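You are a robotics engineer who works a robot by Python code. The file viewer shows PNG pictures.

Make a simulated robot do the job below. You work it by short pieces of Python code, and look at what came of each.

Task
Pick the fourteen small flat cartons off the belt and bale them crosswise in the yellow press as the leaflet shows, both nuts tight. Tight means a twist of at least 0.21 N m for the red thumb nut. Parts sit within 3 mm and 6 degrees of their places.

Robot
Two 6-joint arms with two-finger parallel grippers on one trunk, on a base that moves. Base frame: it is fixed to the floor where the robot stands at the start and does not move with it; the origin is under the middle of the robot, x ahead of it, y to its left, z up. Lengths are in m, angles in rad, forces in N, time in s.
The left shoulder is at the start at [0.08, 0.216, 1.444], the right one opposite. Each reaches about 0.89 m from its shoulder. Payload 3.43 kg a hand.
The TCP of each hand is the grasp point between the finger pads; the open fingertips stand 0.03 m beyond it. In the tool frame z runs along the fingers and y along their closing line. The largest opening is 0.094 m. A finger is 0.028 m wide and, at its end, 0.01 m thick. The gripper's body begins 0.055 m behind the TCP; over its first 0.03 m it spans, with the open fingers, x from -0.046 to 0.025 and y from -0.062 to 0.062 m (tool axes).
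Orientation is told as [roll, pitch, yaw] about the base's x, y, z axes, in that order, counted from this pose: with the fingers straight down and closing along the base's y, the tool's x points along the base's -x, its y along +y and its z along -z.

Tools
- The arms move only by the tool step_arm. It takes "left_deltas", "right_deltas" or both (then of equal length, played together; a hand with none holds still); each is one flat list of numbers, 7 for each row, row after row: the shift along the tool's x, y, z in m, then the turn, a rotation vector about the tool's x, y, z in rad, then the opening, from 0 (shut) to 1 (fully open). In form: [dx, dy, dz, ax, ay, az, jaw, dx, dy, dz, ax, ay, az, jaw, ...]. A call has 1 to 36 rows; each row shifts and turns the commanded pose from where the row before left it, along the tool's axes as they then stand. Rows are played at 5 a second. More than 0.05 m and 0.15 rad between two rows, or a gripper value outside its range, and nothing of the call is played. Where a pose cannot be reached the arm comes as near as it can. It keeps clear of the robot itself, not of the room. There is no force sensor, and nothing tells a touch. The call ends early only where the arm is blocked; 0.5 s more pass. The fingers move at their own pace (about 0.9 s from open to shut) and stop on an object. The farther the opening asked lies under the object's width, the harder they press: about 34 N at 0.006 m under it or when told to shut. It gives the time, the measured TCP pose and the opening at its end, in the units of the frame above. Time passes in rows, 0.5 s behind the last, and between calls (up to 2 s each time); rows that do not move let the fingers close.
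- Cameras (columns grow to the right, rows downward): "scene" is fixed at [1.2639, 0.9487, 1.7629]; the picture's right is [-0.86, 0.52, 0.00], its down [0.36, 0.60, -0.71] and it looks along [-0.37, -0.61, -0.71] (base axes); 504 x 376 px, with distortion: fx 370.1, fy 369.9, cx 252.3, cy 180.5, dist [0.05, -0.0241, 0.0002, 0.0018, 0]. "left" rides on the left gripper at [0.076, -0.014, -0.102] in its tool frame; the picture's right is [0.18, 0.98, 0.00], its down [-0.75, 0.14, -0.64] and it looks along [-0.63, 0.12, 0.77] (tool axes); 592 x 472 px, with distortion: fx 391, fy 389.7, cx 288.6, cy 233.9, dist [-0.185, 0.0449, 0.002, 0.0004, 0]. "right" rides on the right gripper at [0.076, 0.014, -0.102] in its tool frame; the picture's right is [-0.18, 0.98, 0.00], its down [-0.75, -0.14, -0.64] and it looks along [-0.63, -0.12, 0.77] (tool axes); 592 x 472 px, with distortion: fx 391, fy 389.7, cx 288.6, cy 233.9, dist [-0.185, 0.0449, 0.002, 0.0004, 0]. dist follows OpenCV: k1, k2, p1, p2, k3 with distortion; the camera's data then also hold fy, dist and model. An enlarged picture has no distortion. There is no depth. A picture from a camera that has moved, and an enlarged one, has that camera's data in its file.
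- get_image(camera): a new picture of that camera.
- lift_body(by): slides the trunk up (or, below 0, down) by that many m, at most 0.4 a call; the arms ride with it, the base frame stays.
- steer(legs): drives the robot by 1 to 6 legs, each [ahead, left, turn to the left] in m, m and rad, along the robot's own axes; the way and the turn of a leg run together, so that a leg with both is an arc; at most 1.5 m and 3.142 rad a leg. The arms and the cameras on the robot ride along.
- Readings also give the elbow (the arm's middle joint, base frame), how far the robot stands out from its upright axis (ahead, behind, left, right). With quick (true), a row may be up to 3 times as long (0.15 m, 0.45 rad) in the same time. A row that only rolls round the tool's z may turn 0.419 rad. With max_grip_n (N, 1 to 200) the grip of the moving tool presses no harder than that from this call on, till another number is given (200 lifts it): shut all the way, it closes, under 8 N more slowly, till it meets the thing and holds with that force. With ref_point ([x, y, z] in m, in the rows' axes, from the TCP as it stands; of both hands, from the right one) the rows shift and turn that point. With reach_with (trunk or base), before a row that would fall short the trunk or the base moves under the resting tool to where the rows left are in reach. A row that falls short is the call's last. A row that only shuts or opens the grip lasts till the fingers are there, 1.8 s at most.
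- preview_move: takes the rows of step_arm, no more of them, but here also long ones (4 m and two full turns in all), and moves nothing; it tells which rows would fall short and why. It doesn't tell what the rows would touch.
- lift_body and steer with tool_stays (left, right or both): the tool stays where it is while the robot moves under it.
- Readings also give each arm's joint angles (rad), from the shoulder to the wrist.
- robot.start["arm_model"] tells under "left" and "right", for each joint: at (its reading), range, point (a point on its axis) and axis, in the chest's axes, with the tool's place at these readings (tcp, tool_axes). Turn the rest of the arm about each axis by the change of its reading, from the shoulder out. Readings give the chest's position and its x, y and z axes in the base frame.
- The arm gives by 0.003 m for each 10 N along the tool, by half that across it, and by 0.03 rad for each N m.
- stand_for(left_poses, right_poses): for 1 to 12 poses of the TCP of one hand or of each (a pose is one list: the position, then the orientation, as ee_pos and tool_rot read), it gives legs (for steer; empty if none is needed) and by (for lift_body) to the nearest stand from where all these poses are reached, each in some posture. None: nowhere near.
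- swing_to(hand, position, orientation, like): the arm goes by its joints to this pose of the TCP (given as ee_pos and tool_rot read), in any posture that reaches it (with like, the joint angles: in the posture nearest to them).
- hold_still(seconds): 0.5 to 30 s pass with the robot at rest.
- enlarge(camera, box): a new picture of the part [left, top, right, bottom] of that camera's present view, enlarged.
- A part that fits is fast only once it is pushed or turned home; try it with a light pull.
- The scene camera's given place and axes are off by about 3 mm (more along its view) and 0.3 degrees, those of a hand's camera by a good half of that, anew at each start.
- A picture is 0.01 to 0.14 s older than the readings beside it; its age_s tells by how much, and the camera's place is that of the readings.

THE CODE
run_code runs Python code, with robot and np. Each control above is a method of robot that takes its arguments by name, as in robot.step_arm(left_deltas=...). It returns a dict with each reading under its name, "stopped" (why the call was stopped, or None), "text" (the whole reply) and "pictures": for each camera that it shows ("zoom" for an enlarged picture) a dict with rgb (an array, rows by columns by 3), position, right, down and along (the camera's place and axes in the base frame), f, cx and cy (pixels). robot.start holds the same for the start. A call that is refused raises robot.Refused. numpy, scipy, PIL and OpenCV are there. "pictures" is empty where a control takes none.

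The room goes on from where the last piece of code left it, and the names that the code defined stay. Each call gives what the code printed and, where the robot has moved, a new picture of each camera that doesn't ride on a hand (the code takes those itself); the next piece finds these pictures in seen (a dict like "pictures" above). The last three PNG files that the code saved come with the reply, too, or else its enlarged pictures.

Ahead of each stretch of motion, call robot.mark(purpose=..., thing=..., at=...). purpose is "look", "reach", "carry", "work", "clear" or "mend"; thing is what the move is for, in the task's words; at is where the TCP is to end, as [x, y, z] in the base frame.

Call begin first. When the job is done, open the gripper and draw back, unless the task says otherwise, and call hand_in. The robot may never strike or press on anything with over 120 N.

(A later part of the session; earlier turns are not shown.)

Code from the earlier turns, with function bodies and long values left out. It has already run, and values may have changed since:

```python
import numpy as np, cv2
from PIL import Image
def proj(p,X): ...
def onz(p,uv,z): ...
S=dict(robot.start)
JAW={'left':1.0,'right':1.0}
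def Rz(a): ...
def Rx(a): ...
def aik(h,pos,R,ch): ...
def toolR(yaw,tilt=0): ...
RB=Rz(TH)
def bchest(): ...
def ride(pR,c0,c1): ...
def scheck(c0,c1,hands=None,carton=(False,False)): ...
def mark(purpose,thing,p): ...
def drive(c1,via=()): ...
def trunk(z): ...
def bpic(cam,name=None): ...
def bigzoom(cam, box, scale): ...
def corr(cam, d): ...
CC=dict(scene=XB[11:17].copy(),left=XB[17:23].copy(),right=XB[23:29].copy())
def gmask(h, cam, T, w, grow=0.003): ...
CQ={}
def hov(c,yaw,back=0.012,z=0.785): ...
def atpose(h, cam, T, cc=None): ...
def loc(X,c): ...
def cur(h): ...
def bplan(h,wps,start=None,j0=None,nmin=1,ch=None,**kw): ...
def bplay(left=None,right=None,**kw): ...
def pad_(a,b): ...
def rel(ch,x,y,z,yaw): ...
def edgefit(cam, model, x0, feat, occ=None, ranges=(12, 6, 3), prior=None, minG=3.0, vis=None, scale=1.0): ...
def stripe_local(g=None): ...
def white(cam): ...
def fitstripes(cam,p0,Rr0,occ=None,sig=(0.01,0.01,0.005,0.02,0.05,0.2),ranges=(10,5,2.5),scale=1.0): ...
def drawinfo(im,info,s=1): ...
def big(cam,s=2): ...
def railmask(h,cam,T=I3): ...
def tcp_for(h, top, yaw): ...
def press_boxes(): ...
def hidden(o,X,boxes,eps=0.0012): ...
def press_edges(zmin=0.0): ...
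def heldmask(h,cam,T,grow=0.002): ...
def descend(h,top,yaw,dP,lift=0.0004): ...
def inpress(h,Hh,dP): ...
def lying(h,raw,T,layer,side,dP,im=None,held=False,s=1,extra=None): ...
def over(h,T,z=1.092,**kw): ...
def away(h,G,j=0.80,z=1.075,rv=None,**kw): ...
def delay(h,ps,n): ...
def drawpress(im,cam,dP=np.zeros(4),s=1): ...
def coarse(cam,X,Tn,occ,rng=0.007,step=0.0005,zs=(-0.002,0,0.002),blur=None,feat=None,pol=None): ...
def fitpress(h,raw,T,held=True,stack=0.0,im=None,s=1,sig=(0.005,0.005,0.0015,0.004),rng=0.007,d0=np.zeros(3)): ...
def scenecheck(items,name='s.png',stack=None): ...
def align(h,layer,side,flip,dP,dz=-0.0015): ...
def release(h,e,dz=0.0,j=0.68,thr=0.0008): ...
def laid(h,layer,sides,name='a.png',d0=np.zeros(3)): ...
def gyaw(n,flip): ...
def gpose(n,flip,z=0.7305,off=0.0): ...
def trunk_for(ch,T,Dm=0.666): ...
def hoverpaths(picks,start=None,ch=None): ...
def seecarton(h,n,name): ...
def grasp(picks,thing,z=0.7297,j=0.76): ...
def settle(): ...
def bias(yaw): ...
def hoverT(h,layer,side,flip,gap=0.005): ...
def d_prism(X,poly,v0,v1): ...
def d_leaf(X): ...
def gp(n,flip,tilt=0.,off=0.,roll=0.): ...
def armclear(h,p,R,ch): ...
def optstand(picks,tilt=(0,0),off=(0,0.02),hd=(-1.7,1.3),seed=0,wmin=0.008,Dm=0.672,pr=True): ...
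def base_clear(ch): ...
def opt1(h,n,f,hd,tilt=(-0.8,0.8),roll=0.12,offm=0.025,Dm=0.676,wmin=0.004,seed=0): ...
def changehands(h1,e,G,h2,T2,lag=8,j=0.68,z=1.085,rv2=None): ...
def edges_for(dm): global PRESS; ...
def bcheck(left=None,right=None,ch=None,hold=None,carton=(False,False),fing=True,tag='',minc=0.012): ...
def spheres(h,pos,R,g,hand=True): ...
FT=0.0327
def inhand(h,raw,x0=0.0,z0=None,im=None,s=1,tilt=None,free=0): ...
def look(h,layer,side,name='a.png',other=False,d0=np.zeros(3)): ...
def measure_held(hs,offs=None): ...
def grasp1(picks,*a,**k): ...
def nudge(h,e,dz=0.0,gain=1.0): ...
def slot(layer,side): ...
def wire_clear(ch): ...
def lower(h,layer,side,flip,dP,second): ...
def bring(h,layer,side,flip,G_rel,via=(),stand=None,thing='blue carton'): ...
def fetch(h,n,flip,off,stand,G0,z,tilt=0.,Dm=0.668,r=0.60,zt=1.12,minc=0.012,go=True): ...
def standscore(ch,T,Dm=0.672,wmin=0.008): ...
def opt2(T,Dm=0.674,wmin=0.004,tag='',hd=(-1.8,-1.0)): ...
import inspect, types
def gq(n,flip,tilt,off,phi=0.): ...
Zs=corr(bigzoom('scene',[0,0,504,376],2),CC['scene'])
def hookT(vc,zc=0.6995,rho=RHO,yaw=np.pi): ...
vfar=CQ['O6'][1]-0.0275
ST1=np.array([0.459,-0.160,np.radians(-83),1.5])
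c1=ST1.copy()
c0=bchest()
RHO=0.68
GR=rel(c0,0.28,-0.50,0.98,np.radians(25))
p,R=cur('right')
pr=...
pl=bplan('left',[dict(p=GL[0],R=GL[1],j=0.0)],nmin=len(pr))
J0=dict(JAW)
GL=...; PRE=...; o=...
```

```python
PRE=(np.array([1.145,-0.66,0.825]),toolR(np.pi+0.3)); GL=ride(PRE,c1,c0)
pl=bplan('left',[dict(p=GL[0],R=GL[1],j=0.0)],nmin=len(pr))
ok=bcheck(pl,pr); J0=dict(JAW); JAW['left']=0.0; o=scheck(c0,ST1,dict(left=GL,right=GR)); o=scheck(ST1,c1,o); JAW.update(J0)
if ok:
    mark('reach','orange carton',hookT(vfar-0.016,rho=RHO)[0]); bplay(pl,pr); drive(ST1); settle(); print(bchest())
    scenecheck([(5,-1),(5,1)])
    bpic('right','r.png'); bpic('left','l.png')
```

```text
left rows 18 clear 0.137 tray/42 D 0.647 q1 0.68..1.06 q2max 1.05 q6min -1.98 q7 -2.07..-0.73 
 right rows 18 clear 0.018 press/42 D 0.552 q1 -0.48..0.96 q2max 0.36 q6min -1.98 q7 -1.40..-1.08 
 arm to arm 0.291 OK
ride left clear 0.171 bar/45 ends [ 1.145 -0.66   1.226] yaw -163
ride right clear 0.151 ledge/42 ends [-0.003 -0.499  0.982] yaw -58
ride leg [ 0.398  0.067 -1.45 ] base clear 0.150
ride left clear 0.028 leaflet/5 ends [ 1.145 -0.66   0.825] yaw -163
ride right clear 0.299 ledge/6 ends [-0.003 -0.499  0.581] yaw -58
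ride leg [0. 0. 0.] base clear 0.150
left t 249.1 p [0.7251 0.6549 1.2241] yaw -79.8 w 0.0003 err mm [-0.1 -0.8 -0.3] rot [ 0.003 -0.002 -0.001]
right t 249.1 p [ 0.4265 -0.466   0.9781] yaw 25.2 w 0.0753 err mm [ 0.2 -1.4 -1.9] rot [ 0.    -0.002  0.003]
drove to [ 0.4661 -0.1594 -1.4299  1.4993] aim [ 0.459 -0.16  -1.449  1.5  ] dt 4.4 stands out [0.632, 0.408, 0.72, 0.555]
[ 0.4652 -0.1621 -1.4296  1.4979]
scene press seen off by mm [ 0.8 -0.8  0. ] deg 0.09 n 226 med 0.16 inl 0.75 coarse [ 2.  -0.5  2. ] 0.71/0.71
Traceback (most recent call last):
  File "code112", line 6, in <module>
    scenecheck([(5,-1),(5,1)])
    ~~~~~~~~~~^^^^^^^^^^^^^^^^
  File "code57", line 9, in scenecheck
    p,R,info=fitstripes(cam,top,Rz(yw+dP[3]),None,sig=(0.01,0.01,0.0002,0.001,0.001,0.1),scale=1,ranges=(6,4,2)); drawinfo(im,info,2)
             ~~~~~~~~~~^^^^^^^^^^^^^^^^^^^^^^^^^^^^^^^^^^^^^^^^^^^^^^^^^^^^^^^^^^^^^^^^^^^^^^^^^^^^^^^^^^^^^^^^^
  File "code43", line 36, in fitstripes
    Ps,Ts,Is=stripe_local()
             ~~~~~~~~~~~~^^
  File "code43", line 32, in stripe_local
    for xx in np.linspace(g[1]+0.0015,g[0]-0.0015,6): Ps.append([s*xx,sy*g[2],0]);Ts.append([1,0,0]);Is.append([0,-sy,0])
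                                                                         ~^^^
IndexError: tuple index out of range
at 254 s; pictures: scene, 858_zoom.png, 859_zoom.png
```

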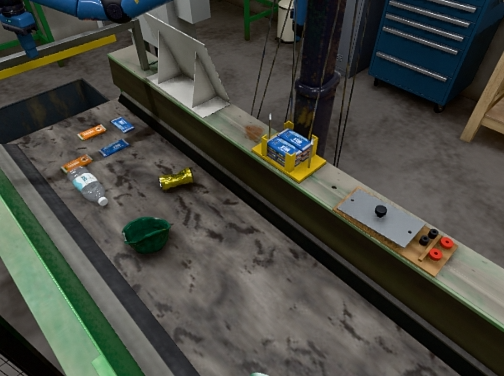

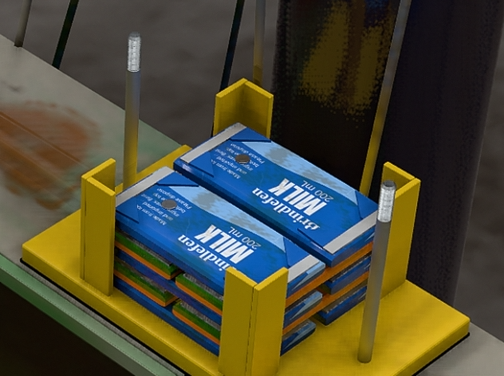

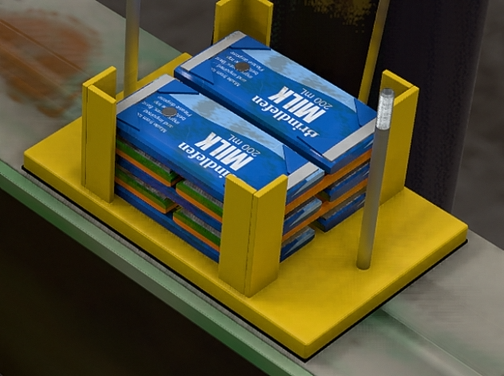

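```python
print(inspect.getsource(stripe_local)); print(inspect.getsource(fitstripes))
import linecache,re
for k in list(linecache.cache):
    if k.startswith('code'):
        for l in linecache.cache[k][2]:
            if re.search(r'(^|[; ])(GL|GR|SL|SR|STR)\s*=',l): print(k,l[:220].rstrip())
used=set()
for k,v in list(globals().items()):
    if isinstance(v,types.FunctionType) and v.__code__.co_filename.startswith('code'):
        def walk(c):
            used.update(c.co_names)
            for x in c.co_consts:
                if isinstance(x,types.CodeType): walk(x)
        walk(v.__code__)
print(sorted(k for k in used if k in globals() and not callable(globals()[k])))
```

```text
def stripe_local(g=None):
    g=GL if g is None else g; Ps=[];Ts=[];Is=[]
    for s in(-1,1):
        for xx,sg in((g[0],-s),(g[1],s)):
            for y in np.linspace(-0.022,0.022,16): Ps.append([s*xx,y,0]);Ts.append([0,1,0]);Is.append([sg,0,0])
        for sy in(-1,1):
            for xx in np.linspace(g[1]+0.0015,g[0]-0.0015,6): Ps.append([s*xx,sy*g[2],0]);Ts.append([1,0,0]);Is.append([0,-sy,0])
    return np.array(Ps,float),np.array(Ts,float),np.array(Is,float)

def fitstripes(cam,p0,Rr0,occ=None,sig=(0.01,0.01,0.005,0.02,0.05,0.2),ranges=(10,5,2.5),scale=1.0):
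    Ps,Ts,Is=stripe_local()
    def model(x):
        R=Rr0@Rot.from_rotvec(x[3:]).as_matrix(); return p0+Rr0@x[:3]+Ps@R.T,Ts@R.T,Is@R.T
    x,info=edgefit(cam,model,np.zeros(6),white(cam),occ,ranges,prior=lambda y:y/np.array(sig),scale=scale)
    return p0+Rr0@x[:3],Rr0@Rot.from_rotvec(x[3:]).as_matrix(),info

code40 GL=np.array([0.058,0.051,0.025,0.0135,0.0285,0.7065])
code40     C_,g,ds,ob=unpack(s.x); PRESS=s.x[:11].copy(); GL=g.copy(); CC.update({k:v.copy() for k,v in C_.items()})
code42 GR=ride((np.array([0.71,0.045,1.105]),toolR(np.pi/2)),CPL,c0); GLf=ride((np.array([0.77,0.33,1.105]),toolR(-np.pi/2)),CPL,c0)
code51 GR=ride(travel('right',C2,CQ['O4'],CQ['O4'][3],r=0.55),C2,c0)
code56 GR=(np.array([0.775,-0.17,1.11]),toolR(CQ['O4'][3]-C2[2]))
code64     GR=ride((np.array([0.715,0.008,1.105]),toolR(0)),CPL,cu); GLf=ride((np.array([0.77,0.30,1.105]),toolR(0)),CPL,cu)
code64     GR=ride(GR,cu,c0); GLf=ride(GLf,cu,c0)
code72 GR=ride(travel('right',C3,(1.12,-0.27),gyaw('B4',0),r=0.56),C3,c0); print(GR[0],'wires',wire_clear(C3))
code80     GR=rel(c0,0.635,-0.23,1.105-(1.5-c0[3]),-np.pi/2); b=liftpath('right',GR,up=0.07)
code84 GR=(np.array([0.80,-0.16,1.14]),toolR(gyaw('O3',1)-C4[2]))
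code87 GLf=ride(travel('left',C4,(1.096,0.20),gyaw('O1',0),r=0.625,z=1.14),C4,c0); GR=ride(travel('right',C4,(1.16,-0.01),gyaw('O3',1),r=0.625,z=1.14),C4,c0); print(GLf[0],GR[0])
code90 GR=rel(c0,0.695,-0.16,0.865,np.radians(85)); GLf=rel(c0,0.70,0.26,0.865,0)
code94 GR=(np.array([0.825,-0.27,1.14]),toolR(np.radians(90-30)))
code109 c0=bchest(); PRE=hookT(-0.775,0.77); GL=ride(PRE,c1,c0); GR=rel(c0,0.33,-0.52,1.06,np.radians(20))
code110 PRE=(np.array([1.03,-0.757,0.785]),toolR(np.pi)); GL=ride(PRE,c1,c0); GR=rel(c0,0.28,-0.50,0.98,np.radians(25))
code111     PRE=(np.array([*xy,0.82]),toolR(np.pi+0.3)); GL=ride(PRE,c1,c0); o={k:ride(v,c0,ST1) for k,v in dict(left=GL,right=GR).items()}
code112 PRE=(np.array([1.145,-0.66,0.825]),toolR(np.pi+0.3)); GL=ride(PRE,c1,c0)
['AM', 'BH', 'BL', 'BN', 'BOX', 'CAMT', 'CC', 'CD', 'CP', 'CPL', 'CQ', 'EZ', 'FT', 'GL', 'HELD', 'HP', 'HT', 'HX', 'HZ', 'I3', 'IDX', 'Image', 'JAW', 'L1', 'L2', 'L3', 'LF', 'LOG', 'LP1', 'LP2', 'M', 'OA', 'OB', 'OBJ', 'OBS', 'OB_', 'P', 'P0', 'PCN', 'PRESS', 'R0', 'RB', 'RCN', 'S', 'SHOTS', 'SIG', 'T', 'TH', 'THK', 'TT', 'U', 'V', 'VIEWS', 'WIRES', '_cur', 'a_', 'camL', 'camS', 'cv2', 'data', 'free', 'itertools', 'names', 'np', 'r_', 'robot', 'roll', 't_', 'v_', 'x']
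at 254 s; pictures: none, as the robot has not moved
```

```python
GL=np.array([0.058,0.051,0.02475,0.0135,0.0285,0.7083])
scenecheck([(5,-1),(5,1)])
c0=bchest(); c1=c0.copy(); c1[3]=1.099; print(c0,'wire %.3f'%wire_clear(c0))
o=scheck(c0,c1)
for nm,T in [('hook',hookT(vfar-0.016,rho=RHO)),('hook up',hookT(vfar-0.016,0.725,rho=RHO)),('mid',hookT(vfar+0.033,rho=0.44)),('end',hookT(vfar+0.082,rho=0.2)),('grip',(np.array([1.026,-0.761,0.7315]),toolR(np.pi)))]:
    c=armclear('left',*T,c1); print(nm,T[0].round(3),'clear %.3f'%c[0],c[1],c[2],'D %.3f'%c[4]['D'],c[3].round(2))
a=bpic('right'); b=bpic('left'); Image.fromarray(np.hstack([a['rgb'],b['rgb']])).save('r.png')
Z=bigzoom('scene',[40,0,260,140],4); Image.fromarray(Z['rgb']).save('a.png')
```

```text
scene press seen off by mm [ 0.8 -0.8  0. ] deg 0.11 n 226 med 0.16 inl 0.75 coarse [ 2. -0.  2.] 0.71/0.71
scene: layer 5 side -1 off by mm [ 2.4  1.  -0. ] deg -0.42 n 88 med 0.28 inl 0.93
scene: layer 5 side 1 off by mm [ 0.7  0.6 -0. ] deg 0.39 n 58 med 0.20 inl 0.98
[ 0.4652 -0.1621 -1.4296  1.4979] wire -0.005
ride left clear 0.028 bottle/42 ends [ 1.16  -0.648  0.824] yaw -162
ride right clear 0.290 ledge/6 ends [ 0.007 -0.508  0.58 ] yaw -57
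ride leg [0. 0. 0.] base clear 0.150
hook [ 1.026 -0.877  0.731] clear 0.033 ledge 9 D 0.667 [ 0.42  0.94  0.    0.66  0.4  -1.04 -2.23]
hook up [ 1.026 -0.877  0.757] clear 0.032 ledge 9 D 0.660 [ 0.42  0.94  0.    0.75  0.38 -1.12 -2.2 ]
mid [ 1.026 -0.836  0.733] clear 0.032 ledge 9 D 0.659 [ 0.42  0.94  0.    0.76  0.23 -1.32 -2.14]
end [ 1.026 -0.795  0.734] clear 0.037 leaflet 8 D 0.660 [ 0.41  0.97  0.    0.75  0.1  -1.55 -2.12]
grip [ 1.026 -0.761  0.732] clear 0.037 leaflet 8 D 0.665 [ 0.41  1.    0.    0.69  0.   -1.69 -2.12]
at 254 s; pictures: s.png, r.png, a.png
```

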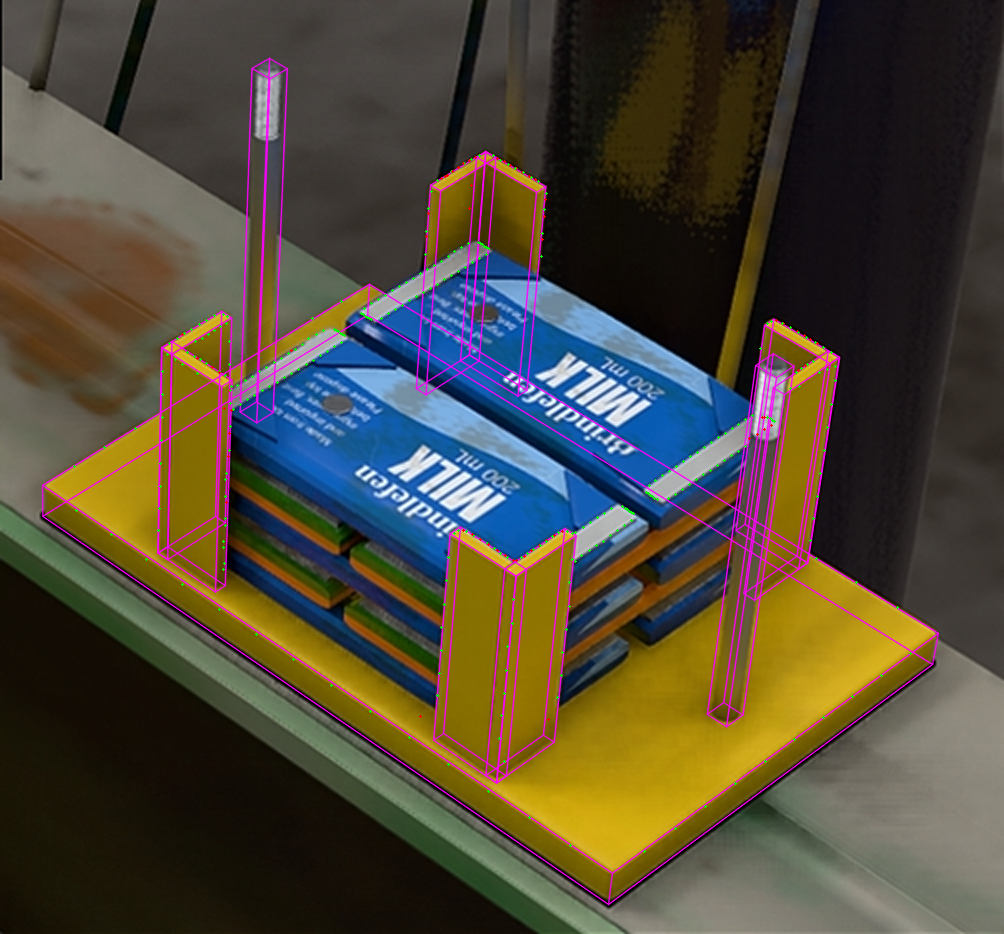

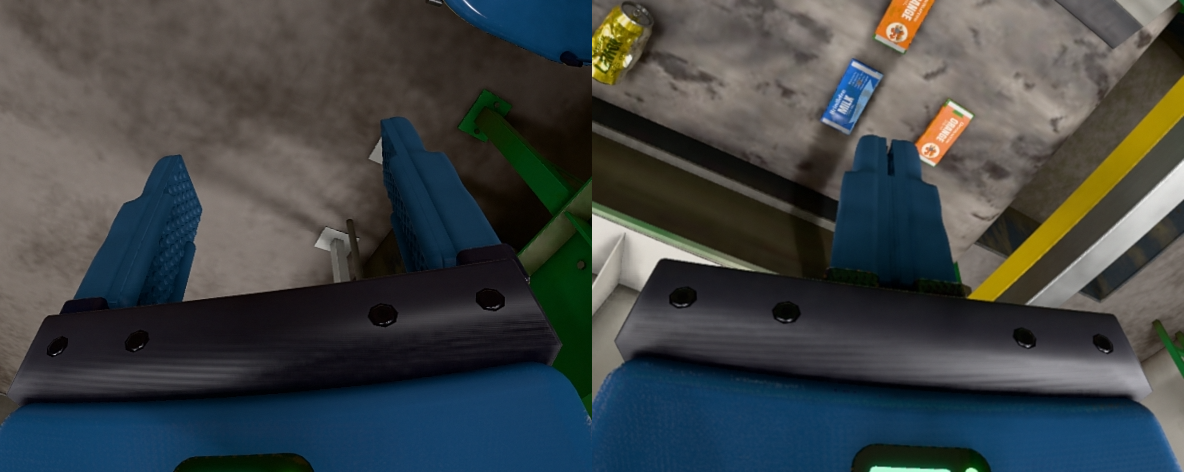

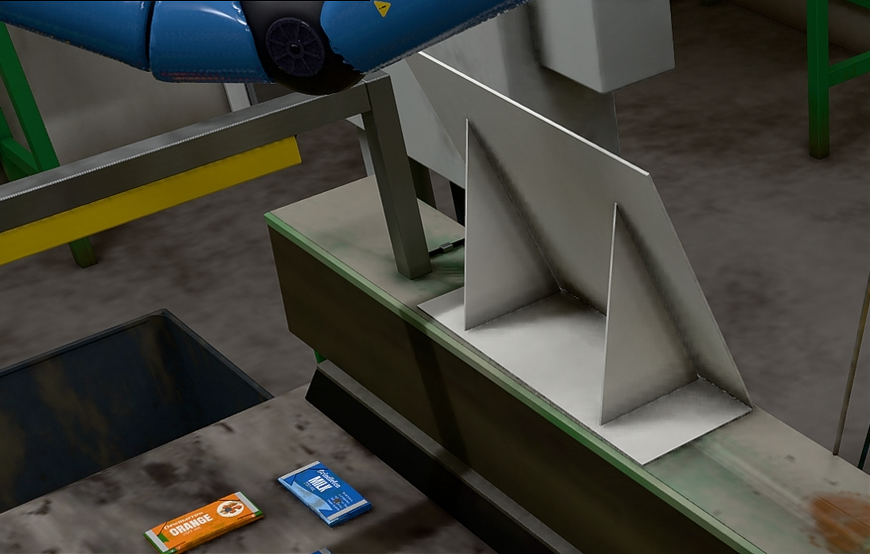

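```python
trunk(1.25)
Z=bigzoom('scene',[60,0,400,200],3); Image.fromarray(Z['rgb']).save('a.png'); print(S['left_elbow'] if 'left_elbow' in S else [k for k in S])
```

```text
trunk [ 0.4658 -0.1605 -1.4296  1.251 ] dt 3.5
[1.0036, -0.2256, 1.1015]
at 258 s; pictures: scene, a.png
```

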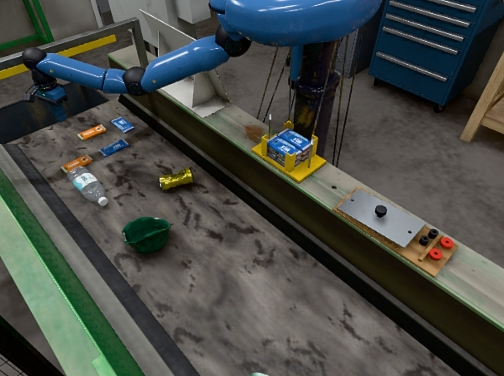

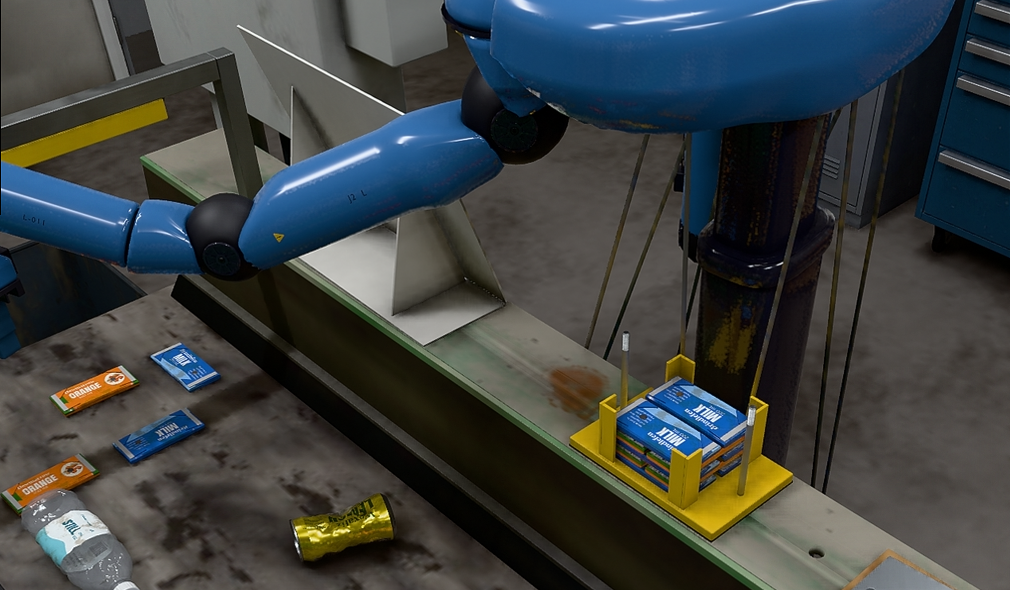

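```python
Zc=corr(Z,CC['scene']); im=Z['rgb'].copy()
for xy in [(0.676,-0.054),(0.676,0.13),(0.703,-0.35)]:
    for z in np.arange(1.035,1.36,0.025):
        u=proj(Zc,[*xy,z]).astype(int); cv2.circle(im,tuple(u),2,(255,0,255),-1); cv2.putText(im,'%.3f'%z,tuple(u+[5,3]),0,0.35,(255,255,0),1)
T=cur('left'); q,g=aik('left',*T,bchest()); X,r=spheres('left',*T,g)
for x_,r__ in zip(X,r):
    u=proj(Zc,x_).astype(int); cv2.circle(im,tuple(u),int(r__*Zc['f']/((x_-Zc['position'])@Zc['along'])),(0,255,0),1)
Image.fromarray(im).save('a.png'); print(RB.T@np.array(S['left_elbow']),g['E'],q.round(2),S['left_joints'] if 'left_joints' in S else list(S))
```

```text
[ 0.9317 -0.4358  1.1015] [ 0.9334 -0.4357  1.1016] [ 0.68  1.05  0.    0.9  -0.   -1.94 -2.07] ['stopped', 'text', 'time_s', 'left_ee_pos', 'left_tool_rot', 'left_gripper_width', 'left_joint angles', 'left_elbow', 'right_ee_pos', 'right_tool_rot', 'right_gripper_width', 'right_joint angles', 'right_elbow', 'trunk travel left (down, up)', 'robot x, y, heading', 'stands out', 'chest position', 'chest axes', 'pictures', 'arm_model', "right joints allow a turn about the tool's z of", "left joints allow a turn about the tool's z of", 'cut short']
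at 258 s; pictures: a.png
```

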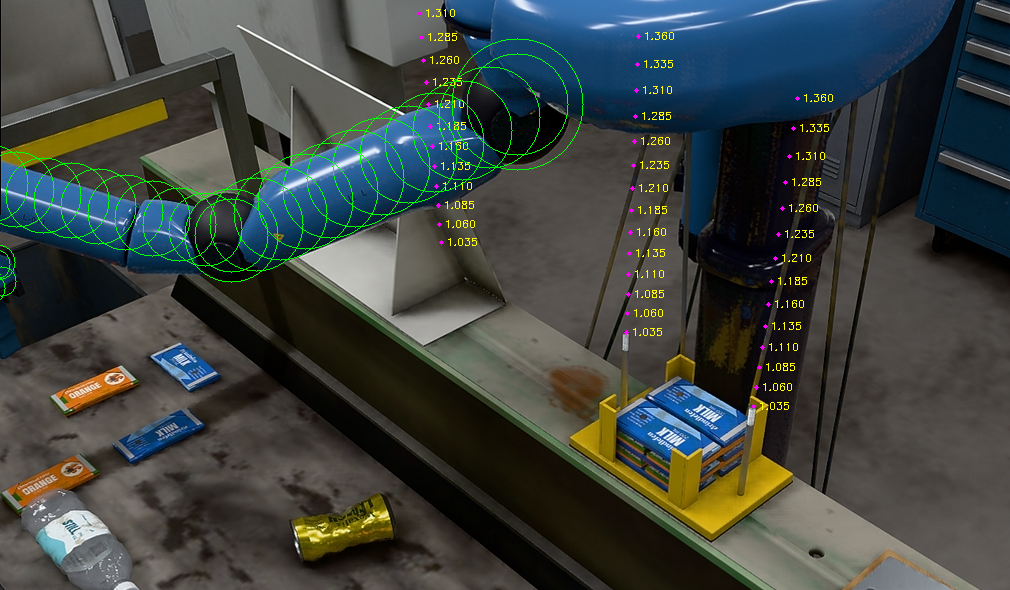

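```python
trunk(1.10)
HU=hookT(vfar-0.016,0.728,rho=RHO)
ps=bplan('left',[dict(p=[1.06,-0.765,0.795],R=Rx(-0.12)@toolR(np.pi+0.1),b=0.05),dict(p=HU[0],R=HU[1],v=0.03)])
print([round(aik('left',p,R,bchest())[1]['D'],3) for p,R,j in ps])
if bcheck(ps,minc=0.02):
    bplay(ps); print(bchest())
    Z=bigzoom('left',[0,0,592,330],2); cam=atpose('left',Z,cur('left')); im=Z['rgb'].copy()
    c=CQ['O6']; C4_=np.array([np.r_[c[:2],0.708]+Rz(c[3])@[a*0.06,b*0.0275,0] for a,b in((1,1),(1,-1),(-1,-1),(-1,1))]); 
    pts=np.vstack([C4_[i]+np.linspace(0,1,30)[:,None]*(C4_[(i+1)%4]-C4_[i]) for i in range(4)])
    for u in proj(cam,pts).astype(int): cv2.circle(im,tuple(u),2,(0,255,255),-1)
    Image.fromarray(im).save('a.png')
    Z2=bigzoom('scene',[40,60,160,190],6); Image.fromarray(Z2['rgb']).save('b.png')
```

```text
trunk [ 0.4655 -0.1609 -1.4296  1.1008] dt 2.4
[np.float64(0.644), np.float64(0.644), np.float64(0.646), np.float64(0.651), np.float64(0.657), np.float64(0.652), np.float64(0.651), np.float64(0.654), np.float64(0.658), np.float64(0.66)]
 left rows 10 clear 0.033 bottle/42 D 0.660 q1 0.42..0.66 q2max 1.04 q6min -1.93 q7 -2.19..-2.06 
 right rows 1 clear 0.290 ledge/6 D 0.470 q1 0.97..0.97 q2max -0.01 q6min -1.83 q7 -1.41..-1.41 
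 arm to arm 0.291 OK
left t 263.2 p [ 1.0242 -0.8758  0.7584] yaw 179.9 w 0.0003 err mm [-1.8  1.  -1.3] rot [ 0.004  0.003 -0.002]
[ 0.4656 -0.1613 -1.4296  1.1008]
at 263 s; pictures: scene, a.png, b.png
```

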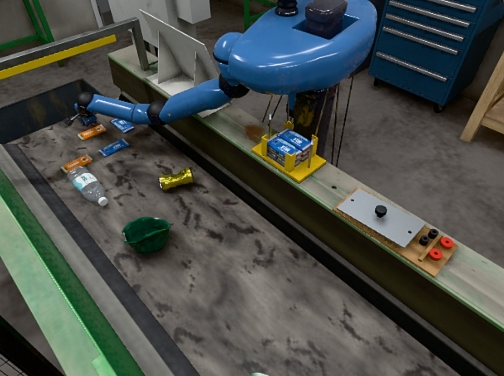

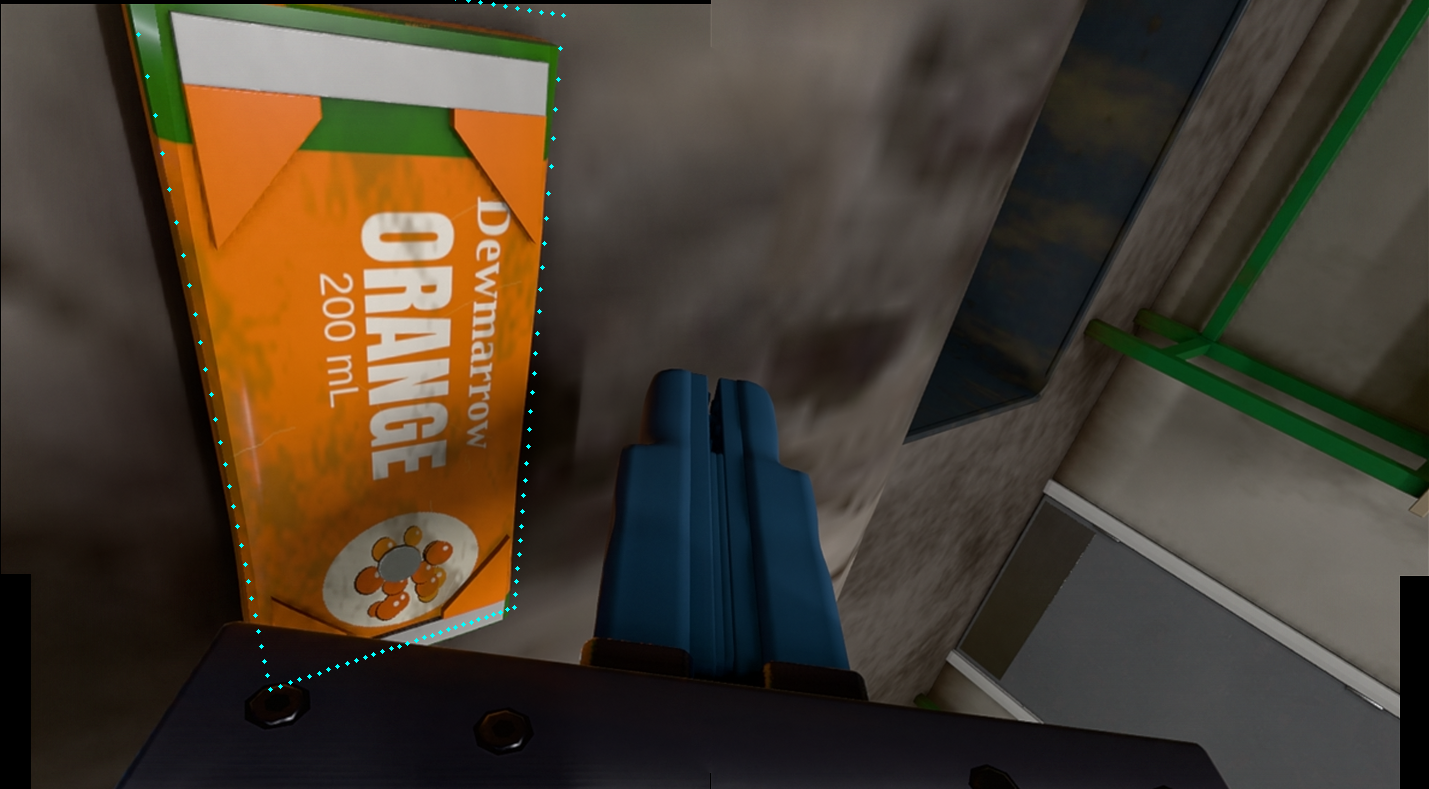

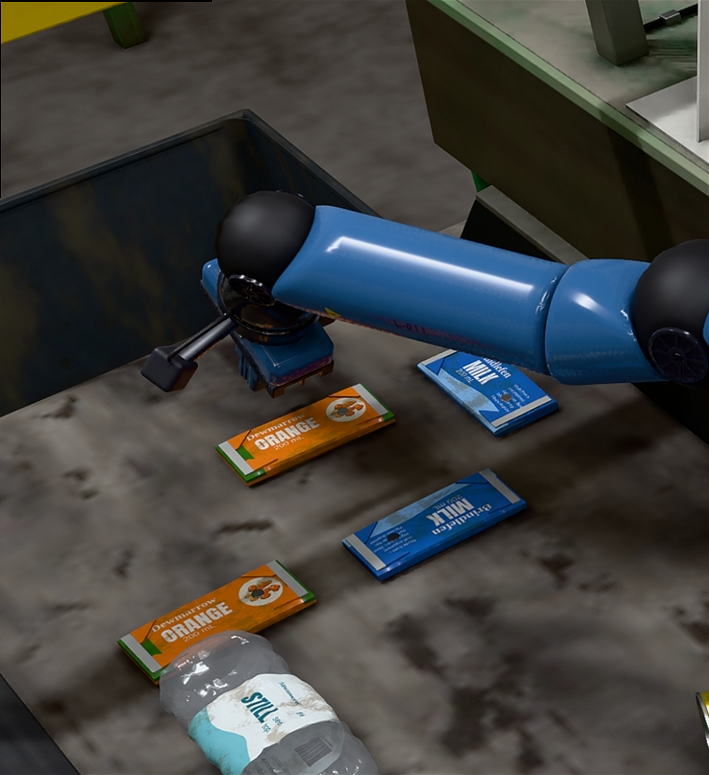

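```python
occ=gmask('left',cam,cur('left'),S['left_gripper_width'],0.0)|railmask('left',cam)
c=CQ['O6']; p,R,info=fitstripes(cam,np.r_[c[0]-0.004,c[1],0.7078],Rz(c[3]),occ,sig=(0.01,0.01,0.004,0.001,0.001,0.1),scale=1,ranges=(25,12,4))
print(p.round(4),np.degrees(np.arctan2(R[1,0],R[0,0])),info['n'],info['med'],info['inl'])
im=Z['rgb'].copy(); drawinfo(im,info); Image.fromarray(im).save('a.png')
```

```text
[ 1.0221 -0.8461  0.7085] 177.93019749128516 60 0.37843028790832656 0.9166666666666666
at 263 s; pictures: a.png
```

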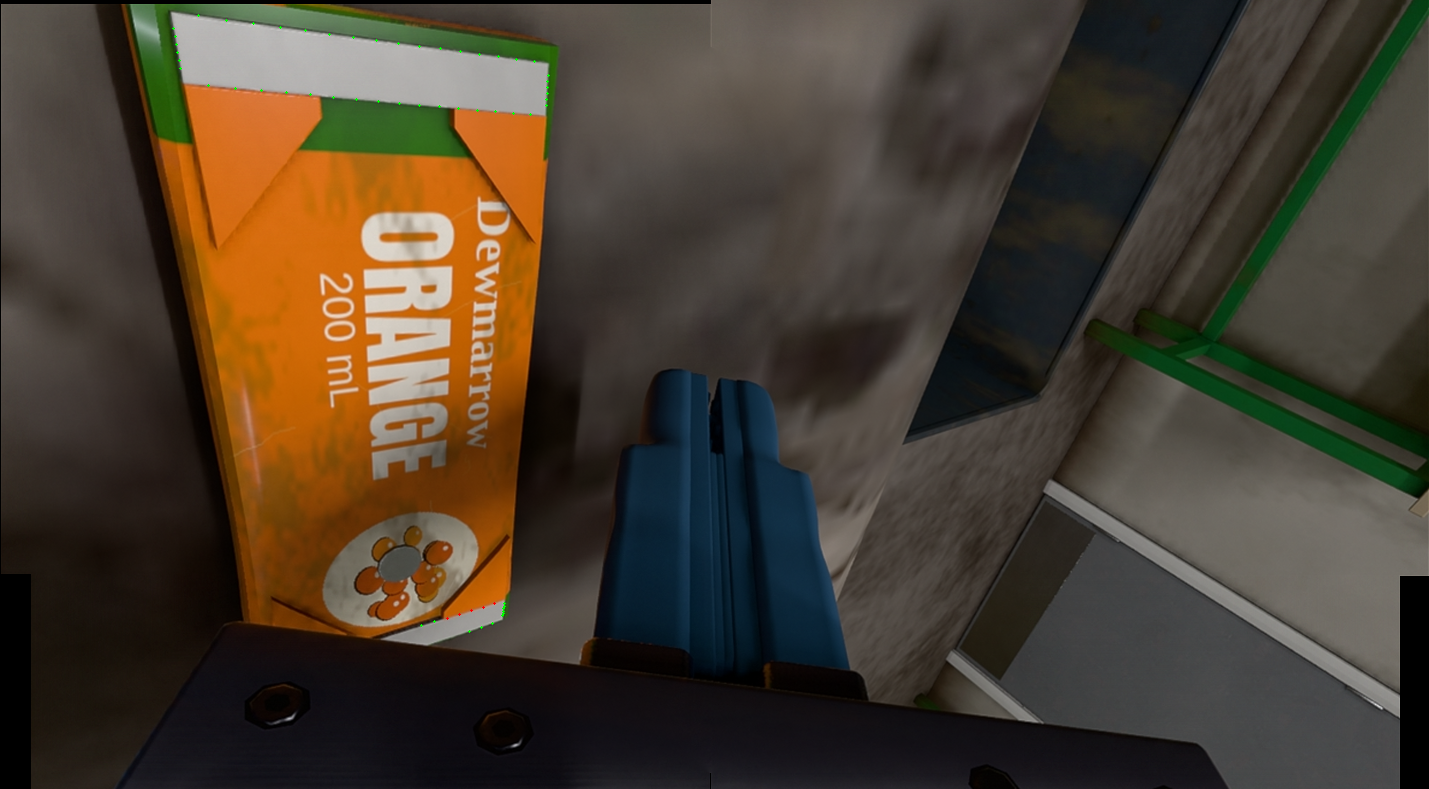

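```python
CQ['O6']=np.r_[p,np.arctan2(R[1,0],R[0,0])]; vfar=CQ['O6'][1]-0.0275
ks=[hookT(vfar-0.016,0.6992,rho=RHO)]+[hookT(vfar-0.016+t*0.097,0.6992+0.0005*t,rho=RHO+(0.2-RHO)*t) for t in (0.25,0.5,0.75,1)]
w=[dict(p=ks[0][0],R=ks[0][1],v=0.012,b=0.002)]+[dict(p=k[0],R=k[1],v=0.011,b=0.005) for k in ks[1:]]; w[-1]['b']=0
a=bplan('left',w); e_=ks[-1][0]
HV=hov(np.array([CQ['O6'][0],vfar+0.083+0.0275,0]),np.pi,back=0.010,z=0.777)
b=bplan('left',[dict(p=e_+[0,-0.003,0.022],v=0.02,b=0.008),dict(p=HV[0],R=HV[1],j=0.8)],start=a[-1][:2],j0=0.0)
ps=a+b; print([round(float((p_+FT*R_[:,2]-0.010*R_[:,1])[2]),4) for p_,R_,j_ in ps])
if bcheck(ps,minc=0.02):
    mark('work','orange carton',e_); bplay(ps)
    CQ['O6'][1]=vfar+0.083+0.0275; CQ['O6'][3]=np.pi; seecarton('left','O6','a.png')
```

```text
[0.7178, 0.7066, 0.6992, 0.6992, 0.6993, 0.6994, 0.6994, 0.6995, 0.6996, 0.6996, 0.6997, 0.709, 0.722, 0.7271, 0.7331, 0.7389, 0.7428, 0.7443]
 left rows 18 clear 0.030 ledge/10 D 0.665 q1 0.40..0.41 q2max 1.05 q6min -1.78 q7 -2.21..-2.10 
 right rows 1 clear 0.290 ledge/6 D 0.471 q1 0.96..0.96 q2max -0.01 q6min -1.83 q7 -1.40..-1.40 
 arm to arm 0.291 OK
left t 267.1 p [ 1.0336 -0.7638  0.7754] yaw -179.8 w 0.0753 err mm [ 1.6 -0.7 -1.6] rot [-0.006 -0.001  0.003]
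left O6 [ 1.0223 -0.7623  0.7079] moved mm [0.2 0.8] deg 0.0 n 88 med 0.30 inl 1.00 0.81/0.59
at 267 s; pictures: scene, a.png
```

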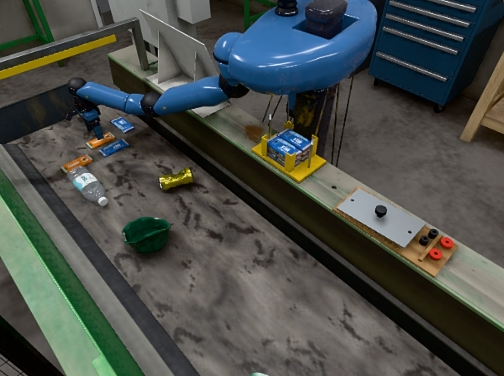

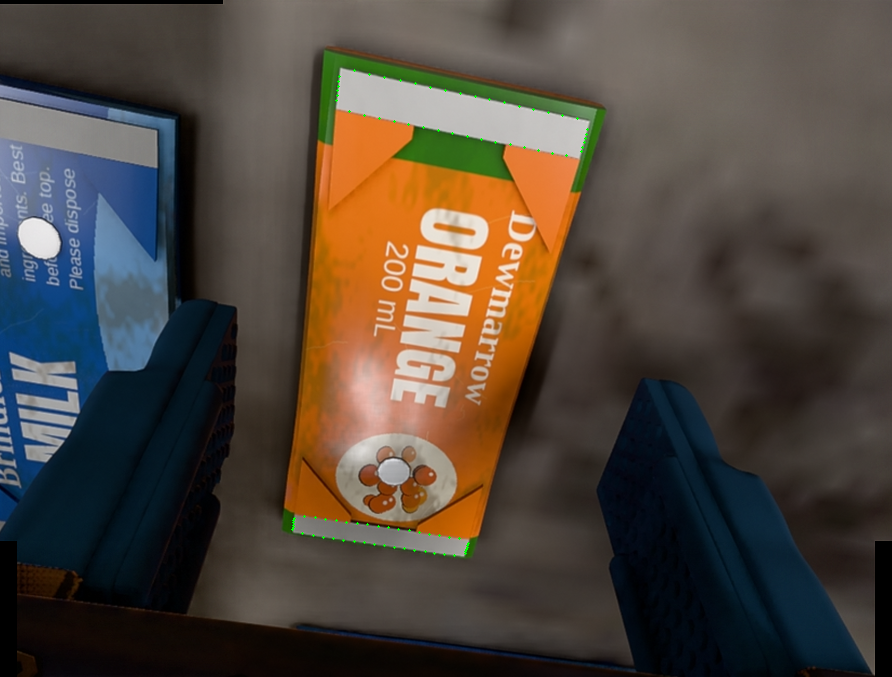

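```python
CP2=np.array([-0.02,-0.07,np.radians(-45),1.5])
if grasp1({'left':('O6',0,0.0)},'orange carton',{'left':0.7315},j=0.74,minc=0.02):
    measure_held(['left'])
def carry(h,layer,side,flip,Gw,stand,thing,go=True,rv=None,up=0.05,T=None,minc=0.02):
    c0=bchest(); cu=c0.copy(); cu[3]=min(1.5,c0[3]+0.4) if c0[3]>1.08 else 1.5; ca=(h=='left',h=='right'); hands={k:cur(k) for k in('left','right')}; p,R=hands[h]
    w2=dict(p=Gw[0],R=Gw[1])
    a=bplan(h,[dict(p=p+[0,0,up],v=0.025,b=0.03),w2]); ok=bcheck(**{h:a},carton=ca,minc=minc); hands[h]=Gw
    o=scheck(c0,cu,hands,carton=ca); st=np.r_[stand[:3],cu[3]]; o=scheck(cu,st,o,carton=ca); T=hoverT(h,layer,side,flip) if T is None else T
    ok&=bcheck(**{h:over(h,T,start=o[h],ch=st)},ch=st,hold=o,carton=ca)
    if not(ok and go): return None
    mark('carry',thing,T[0]); bplay(**{h:a})
    if cu[3]-bchest()[3]>0.399: trunk(bchest()[3]+0.399)
    if cu[3]-bchest()[3]>0.01: trunk(cu[3])
    drive(st); settle(); ps=over(h,T)
    if not bcheck(**{h:ps},carton=ca): return None
    bplay(**{h:ps}); return True
carry('left',6,-1,0,(np.array([1.15,-0.655,0.83]),toolR(np.radians(255))),CP2,'orange carton',go=False)
```

```text
left rows 6 clear 0.037 leaflet/8 D 0.665 q1 0.40..0.41 q2max 1.03 q6min -1.76 q7 -2.12..-2.11 
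 right rows 1 clear 0.290 ledge/6 D 0.471 q1 0.96..0.96 q2max -0.01 q6min -1.83 q7 -1.40..-1.40 
 arm to arm 0.291 OK
left t 270.3 p [ 1.0227 -0.7615  0.7325] yaw -179.8 w 0.0542 err mm [0.4 0.8 1. ] rot [ 0.008 -0.001  0.003]
left in hand x mm: near end -0.5 far end -0.7 n 32 16 med 0.25
 left rows 14 clear 0.018 bottle/53 D 0.663 q1 0.40..0.66 q2max 1.04 q6min -1.95 q7 -2.11..-1.06 
 right rows 1 clear 0.290 ledge/6 D 0.471 q1 0.96..0.96 q2max -0.01 q6min -1.83 q7 -1.40..-1.40 
 arm to arm 0.291 NOT OK
ride left clear 0.022 bottle/53 ends [ 1.15  -0.655  1.229] yaw -105
ride right clear 0.290 ledge/6 ends [ 0.009 -0.508  0.978] yaw -57
ride leg [0. 0. 0.] base clear 0.151
ride left clear 0.134 bar/49 ends [ 0.824 -0.054  1.229] yaw -68
ride right clear 0.368 leaflet/12 ends [-0.177 -0.622  0.978] yaw -20
ride leg [-0.304 -0.401  0.644] base clear 0.151
 left rows 15 clear 0.027 rod1/50 D 0.640 q1 0.66..0.75 q2max 1.02 q6min -1.98 q7 -1.03..0.03 
 right rows 1 clear 0.583 ctrl/27 D 0.471 q1 0.96..0.96 q2max -0.01 q6min -1.83 q7 -1.40..-1.40 
 arm to arm 0.291 OK
at 270 s; pictures: scene, h.png
```

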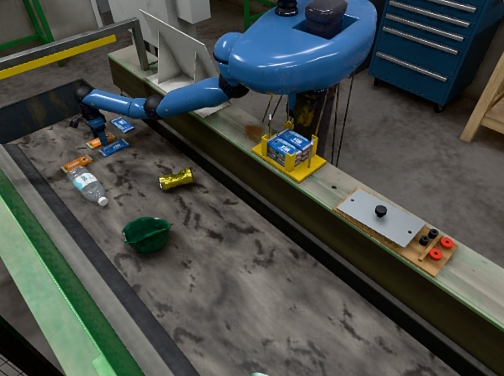

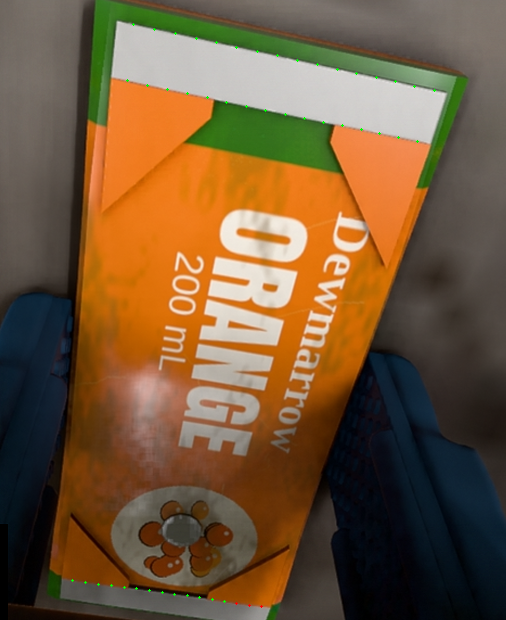

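```python
if carry('left',6,-1,0,(np.array([1.148,-0.66,0.84]),toolR(np.radians(255))),CP2,'orange carton',up=0.06):
    dP,e=look('left',6,-1)
    Z=bigzoom('left',[0,0,592,300],2); im=Z['rgb'].copy()
    for s_ in(-1,1): lying('left',Z,cur('left'),5,s_,dP,im=im,held=True)
    Image.fromarray(im).save('b.png')
```

```text
left rows 14 clear 0.028 bottle/53 D 0.663 q1 0.40..0.65 q2max 1.06 q6min -1.97 q7 -2.11..-1.06 
 right rows 1 clear 0.290 ledge/6 D 0.471 q1 0.96..0.96 q2max -0.01 q6min -1.83 q7 -1.40..-1.40 
 arm to arm 0.291 OK
ride left clear 0.032 bottle/53 ends [ 1.148 -0.66   1.239] yaw -105
ride right clear 0.290 ledge/6 ends [ 0.009 -0.508  0.978] yaw -57
ride leg [0. 0. 0.] base clear 0.151
ride left clear 0.136 bar/49 ends [ 0.825 -0.059  1.239] yaw -68
ride right clear 0.368 leaflet/12 ends [-0.177 -0.622  0.978] yaw -20
ride leg [-0.304 -0.401  0.644] base clear 0.151
 left rows 15 clear 0.027 rod1/50 D 0.642 q1 0.65..0.75 q2max 1.05 q6min -1.98 q7 -1.02..0.04 
 right rows 1 clear 0.583 ctrl/27 D 0.471 q1 0.96..0.96 q2max -0.01 q6min -1.83 q7 -1.40..-1.40 
 arm to arm 0.291 OK
left t 273.6 p [ 1.1477 -0.6599  0.8399] yaw -105.1 w 0.0542 err mm [-0.3  0.1 -0.1] rot [-0.     0.    -0.002]
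trunk [ 0.4659 -0.1614 -1.4296  1.4988] dt 5.4
drove to [-0.0206 -0.0688 -0.7707  1.4995] aim [-0.02  -0.07  -0.785  1.5  ] dt 3.8 stands out [0.644, 0.412, 0.661, 0.555]
 left rows 15 clear 0.027 rod1/50 D 0.642 q1 0.65..0.72 q2max 1.04 q6min -1.98 q7 -1.03..0.04 
 right rows 1 clear 0.578 ctrl/27 D 0.469 q1 0.96..0.96 q2max -0.01 q6min -1.84 q7 -1.40..-1.40 
 arm to arm 0.291 OK
left t 286.6 p [0.6767 0.0058 1.0277] yaw -0.1 w 0.0542 err mm [ 0.2 -1.3  0.4] rot [0.001 0.003 0.003]
left in hand x mm: near end -0.5 far end -0.7 n 31 16 med 0.52
left press seen off by mm [ 0. -0. -0.] deg -0.00 n 94 med 0.77 inl 0.62 coarse [-0. -0.  0.] 0.67/0.57
>> held carton off its place by mm [ 1.3 -1.3 25.9] deg 0.20
layer 5 side -1 off by mm [ 1.1  1.  -2.3] deg -0.67 n 44 med 0.46 inl 0.82
layer 5 side 1 off by mm [ 1.1  2.1 -5.3] deg -1.00 n 22 med 0.24 inl 0.86
at 287 s; pictures: scene, a.png, b.png
```

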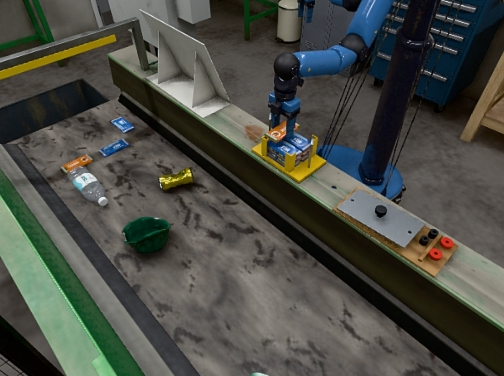

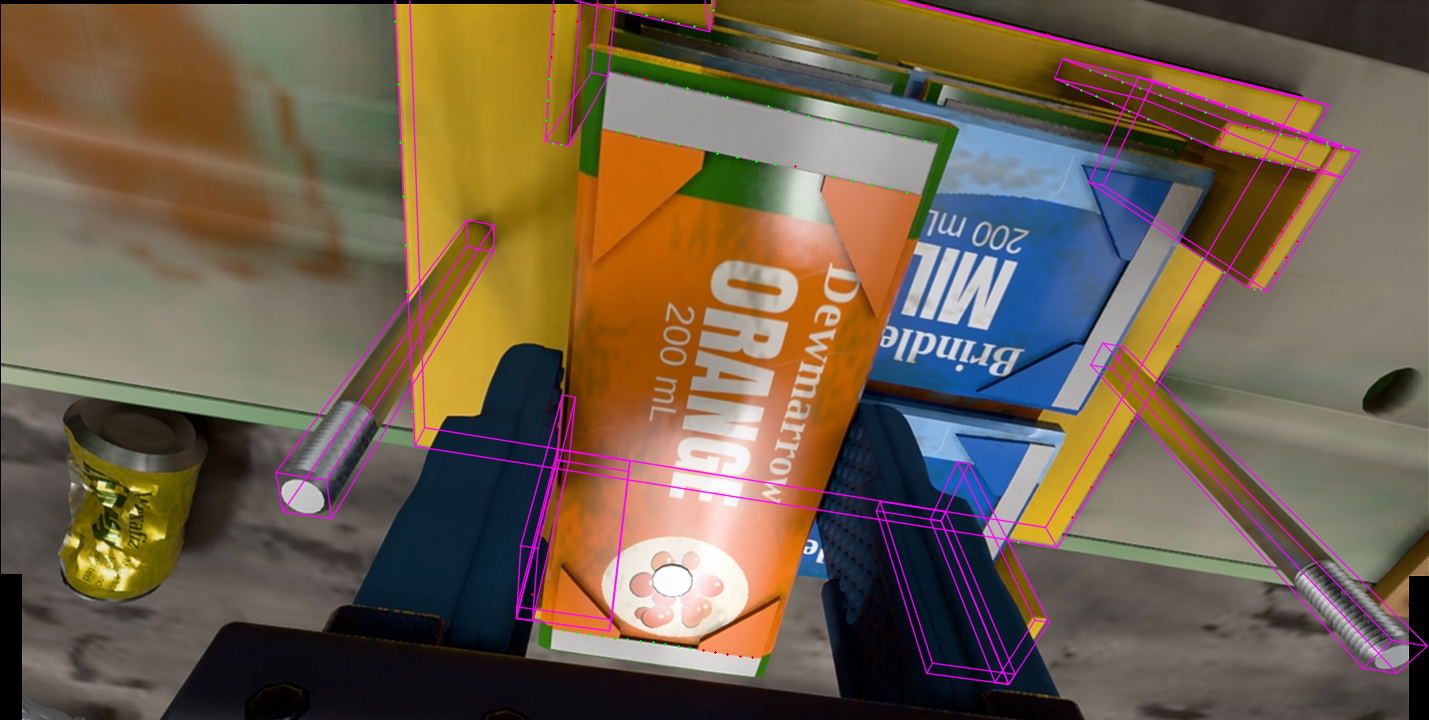

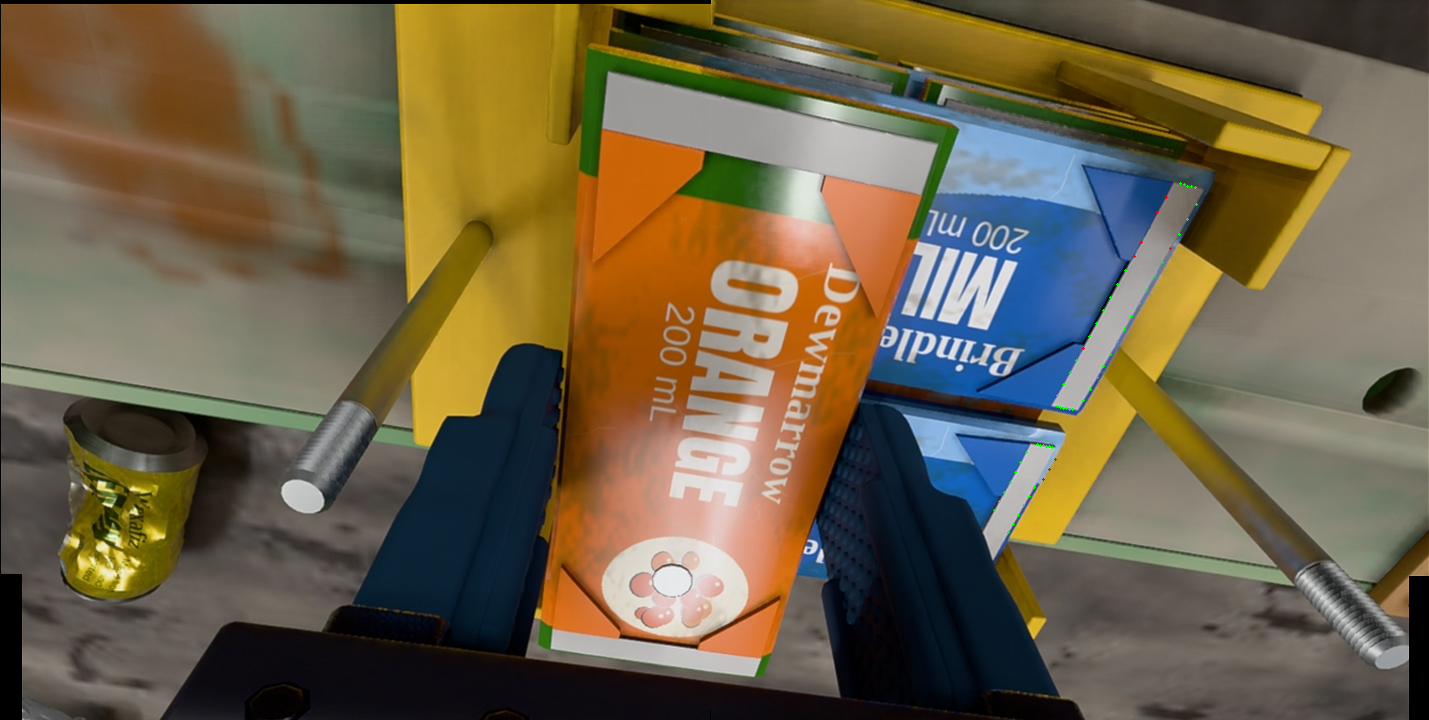

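```python
src=inspect.getsource(edgefit).replace("s=least_squares(f,x,loss='cauchy'","x=x if np.linalg.norm(x)>1e-6 else x*0\n        s=least_squares(f,x,loss='cauchy'")
exec(src)
dP,e=look('left',6,-1)
im=Z['rgb'].copy()
for s_ in(-1,1): lying('left',Z,cur('left'),5,s_,dP,im=im,held=True)
```

```text
left in hand x mm: near end -0.5 far end -0.7 n 31 16 med 0.52
left press seen off by mm [-0.  -0.4 -0.9] deg -0.11 n 100 med 0.37 inl 0.73 coarse [-0. -0.  0.] 0.67/0.57
>> held carton off its place by mm [ 1.3 -0.9 26.8] deg 0.20
layer 5 side -1 off by mm [ 1.1  1.3 -1.4] deg -0.56 n 44 med 0.46 inl 0.82
layer 5 side 1 off by mm [ 0.8  2.1 -3.8] deg -0.96 n 22 med 0.25 inl 0.86
at 287 s; pictures: a.png
```

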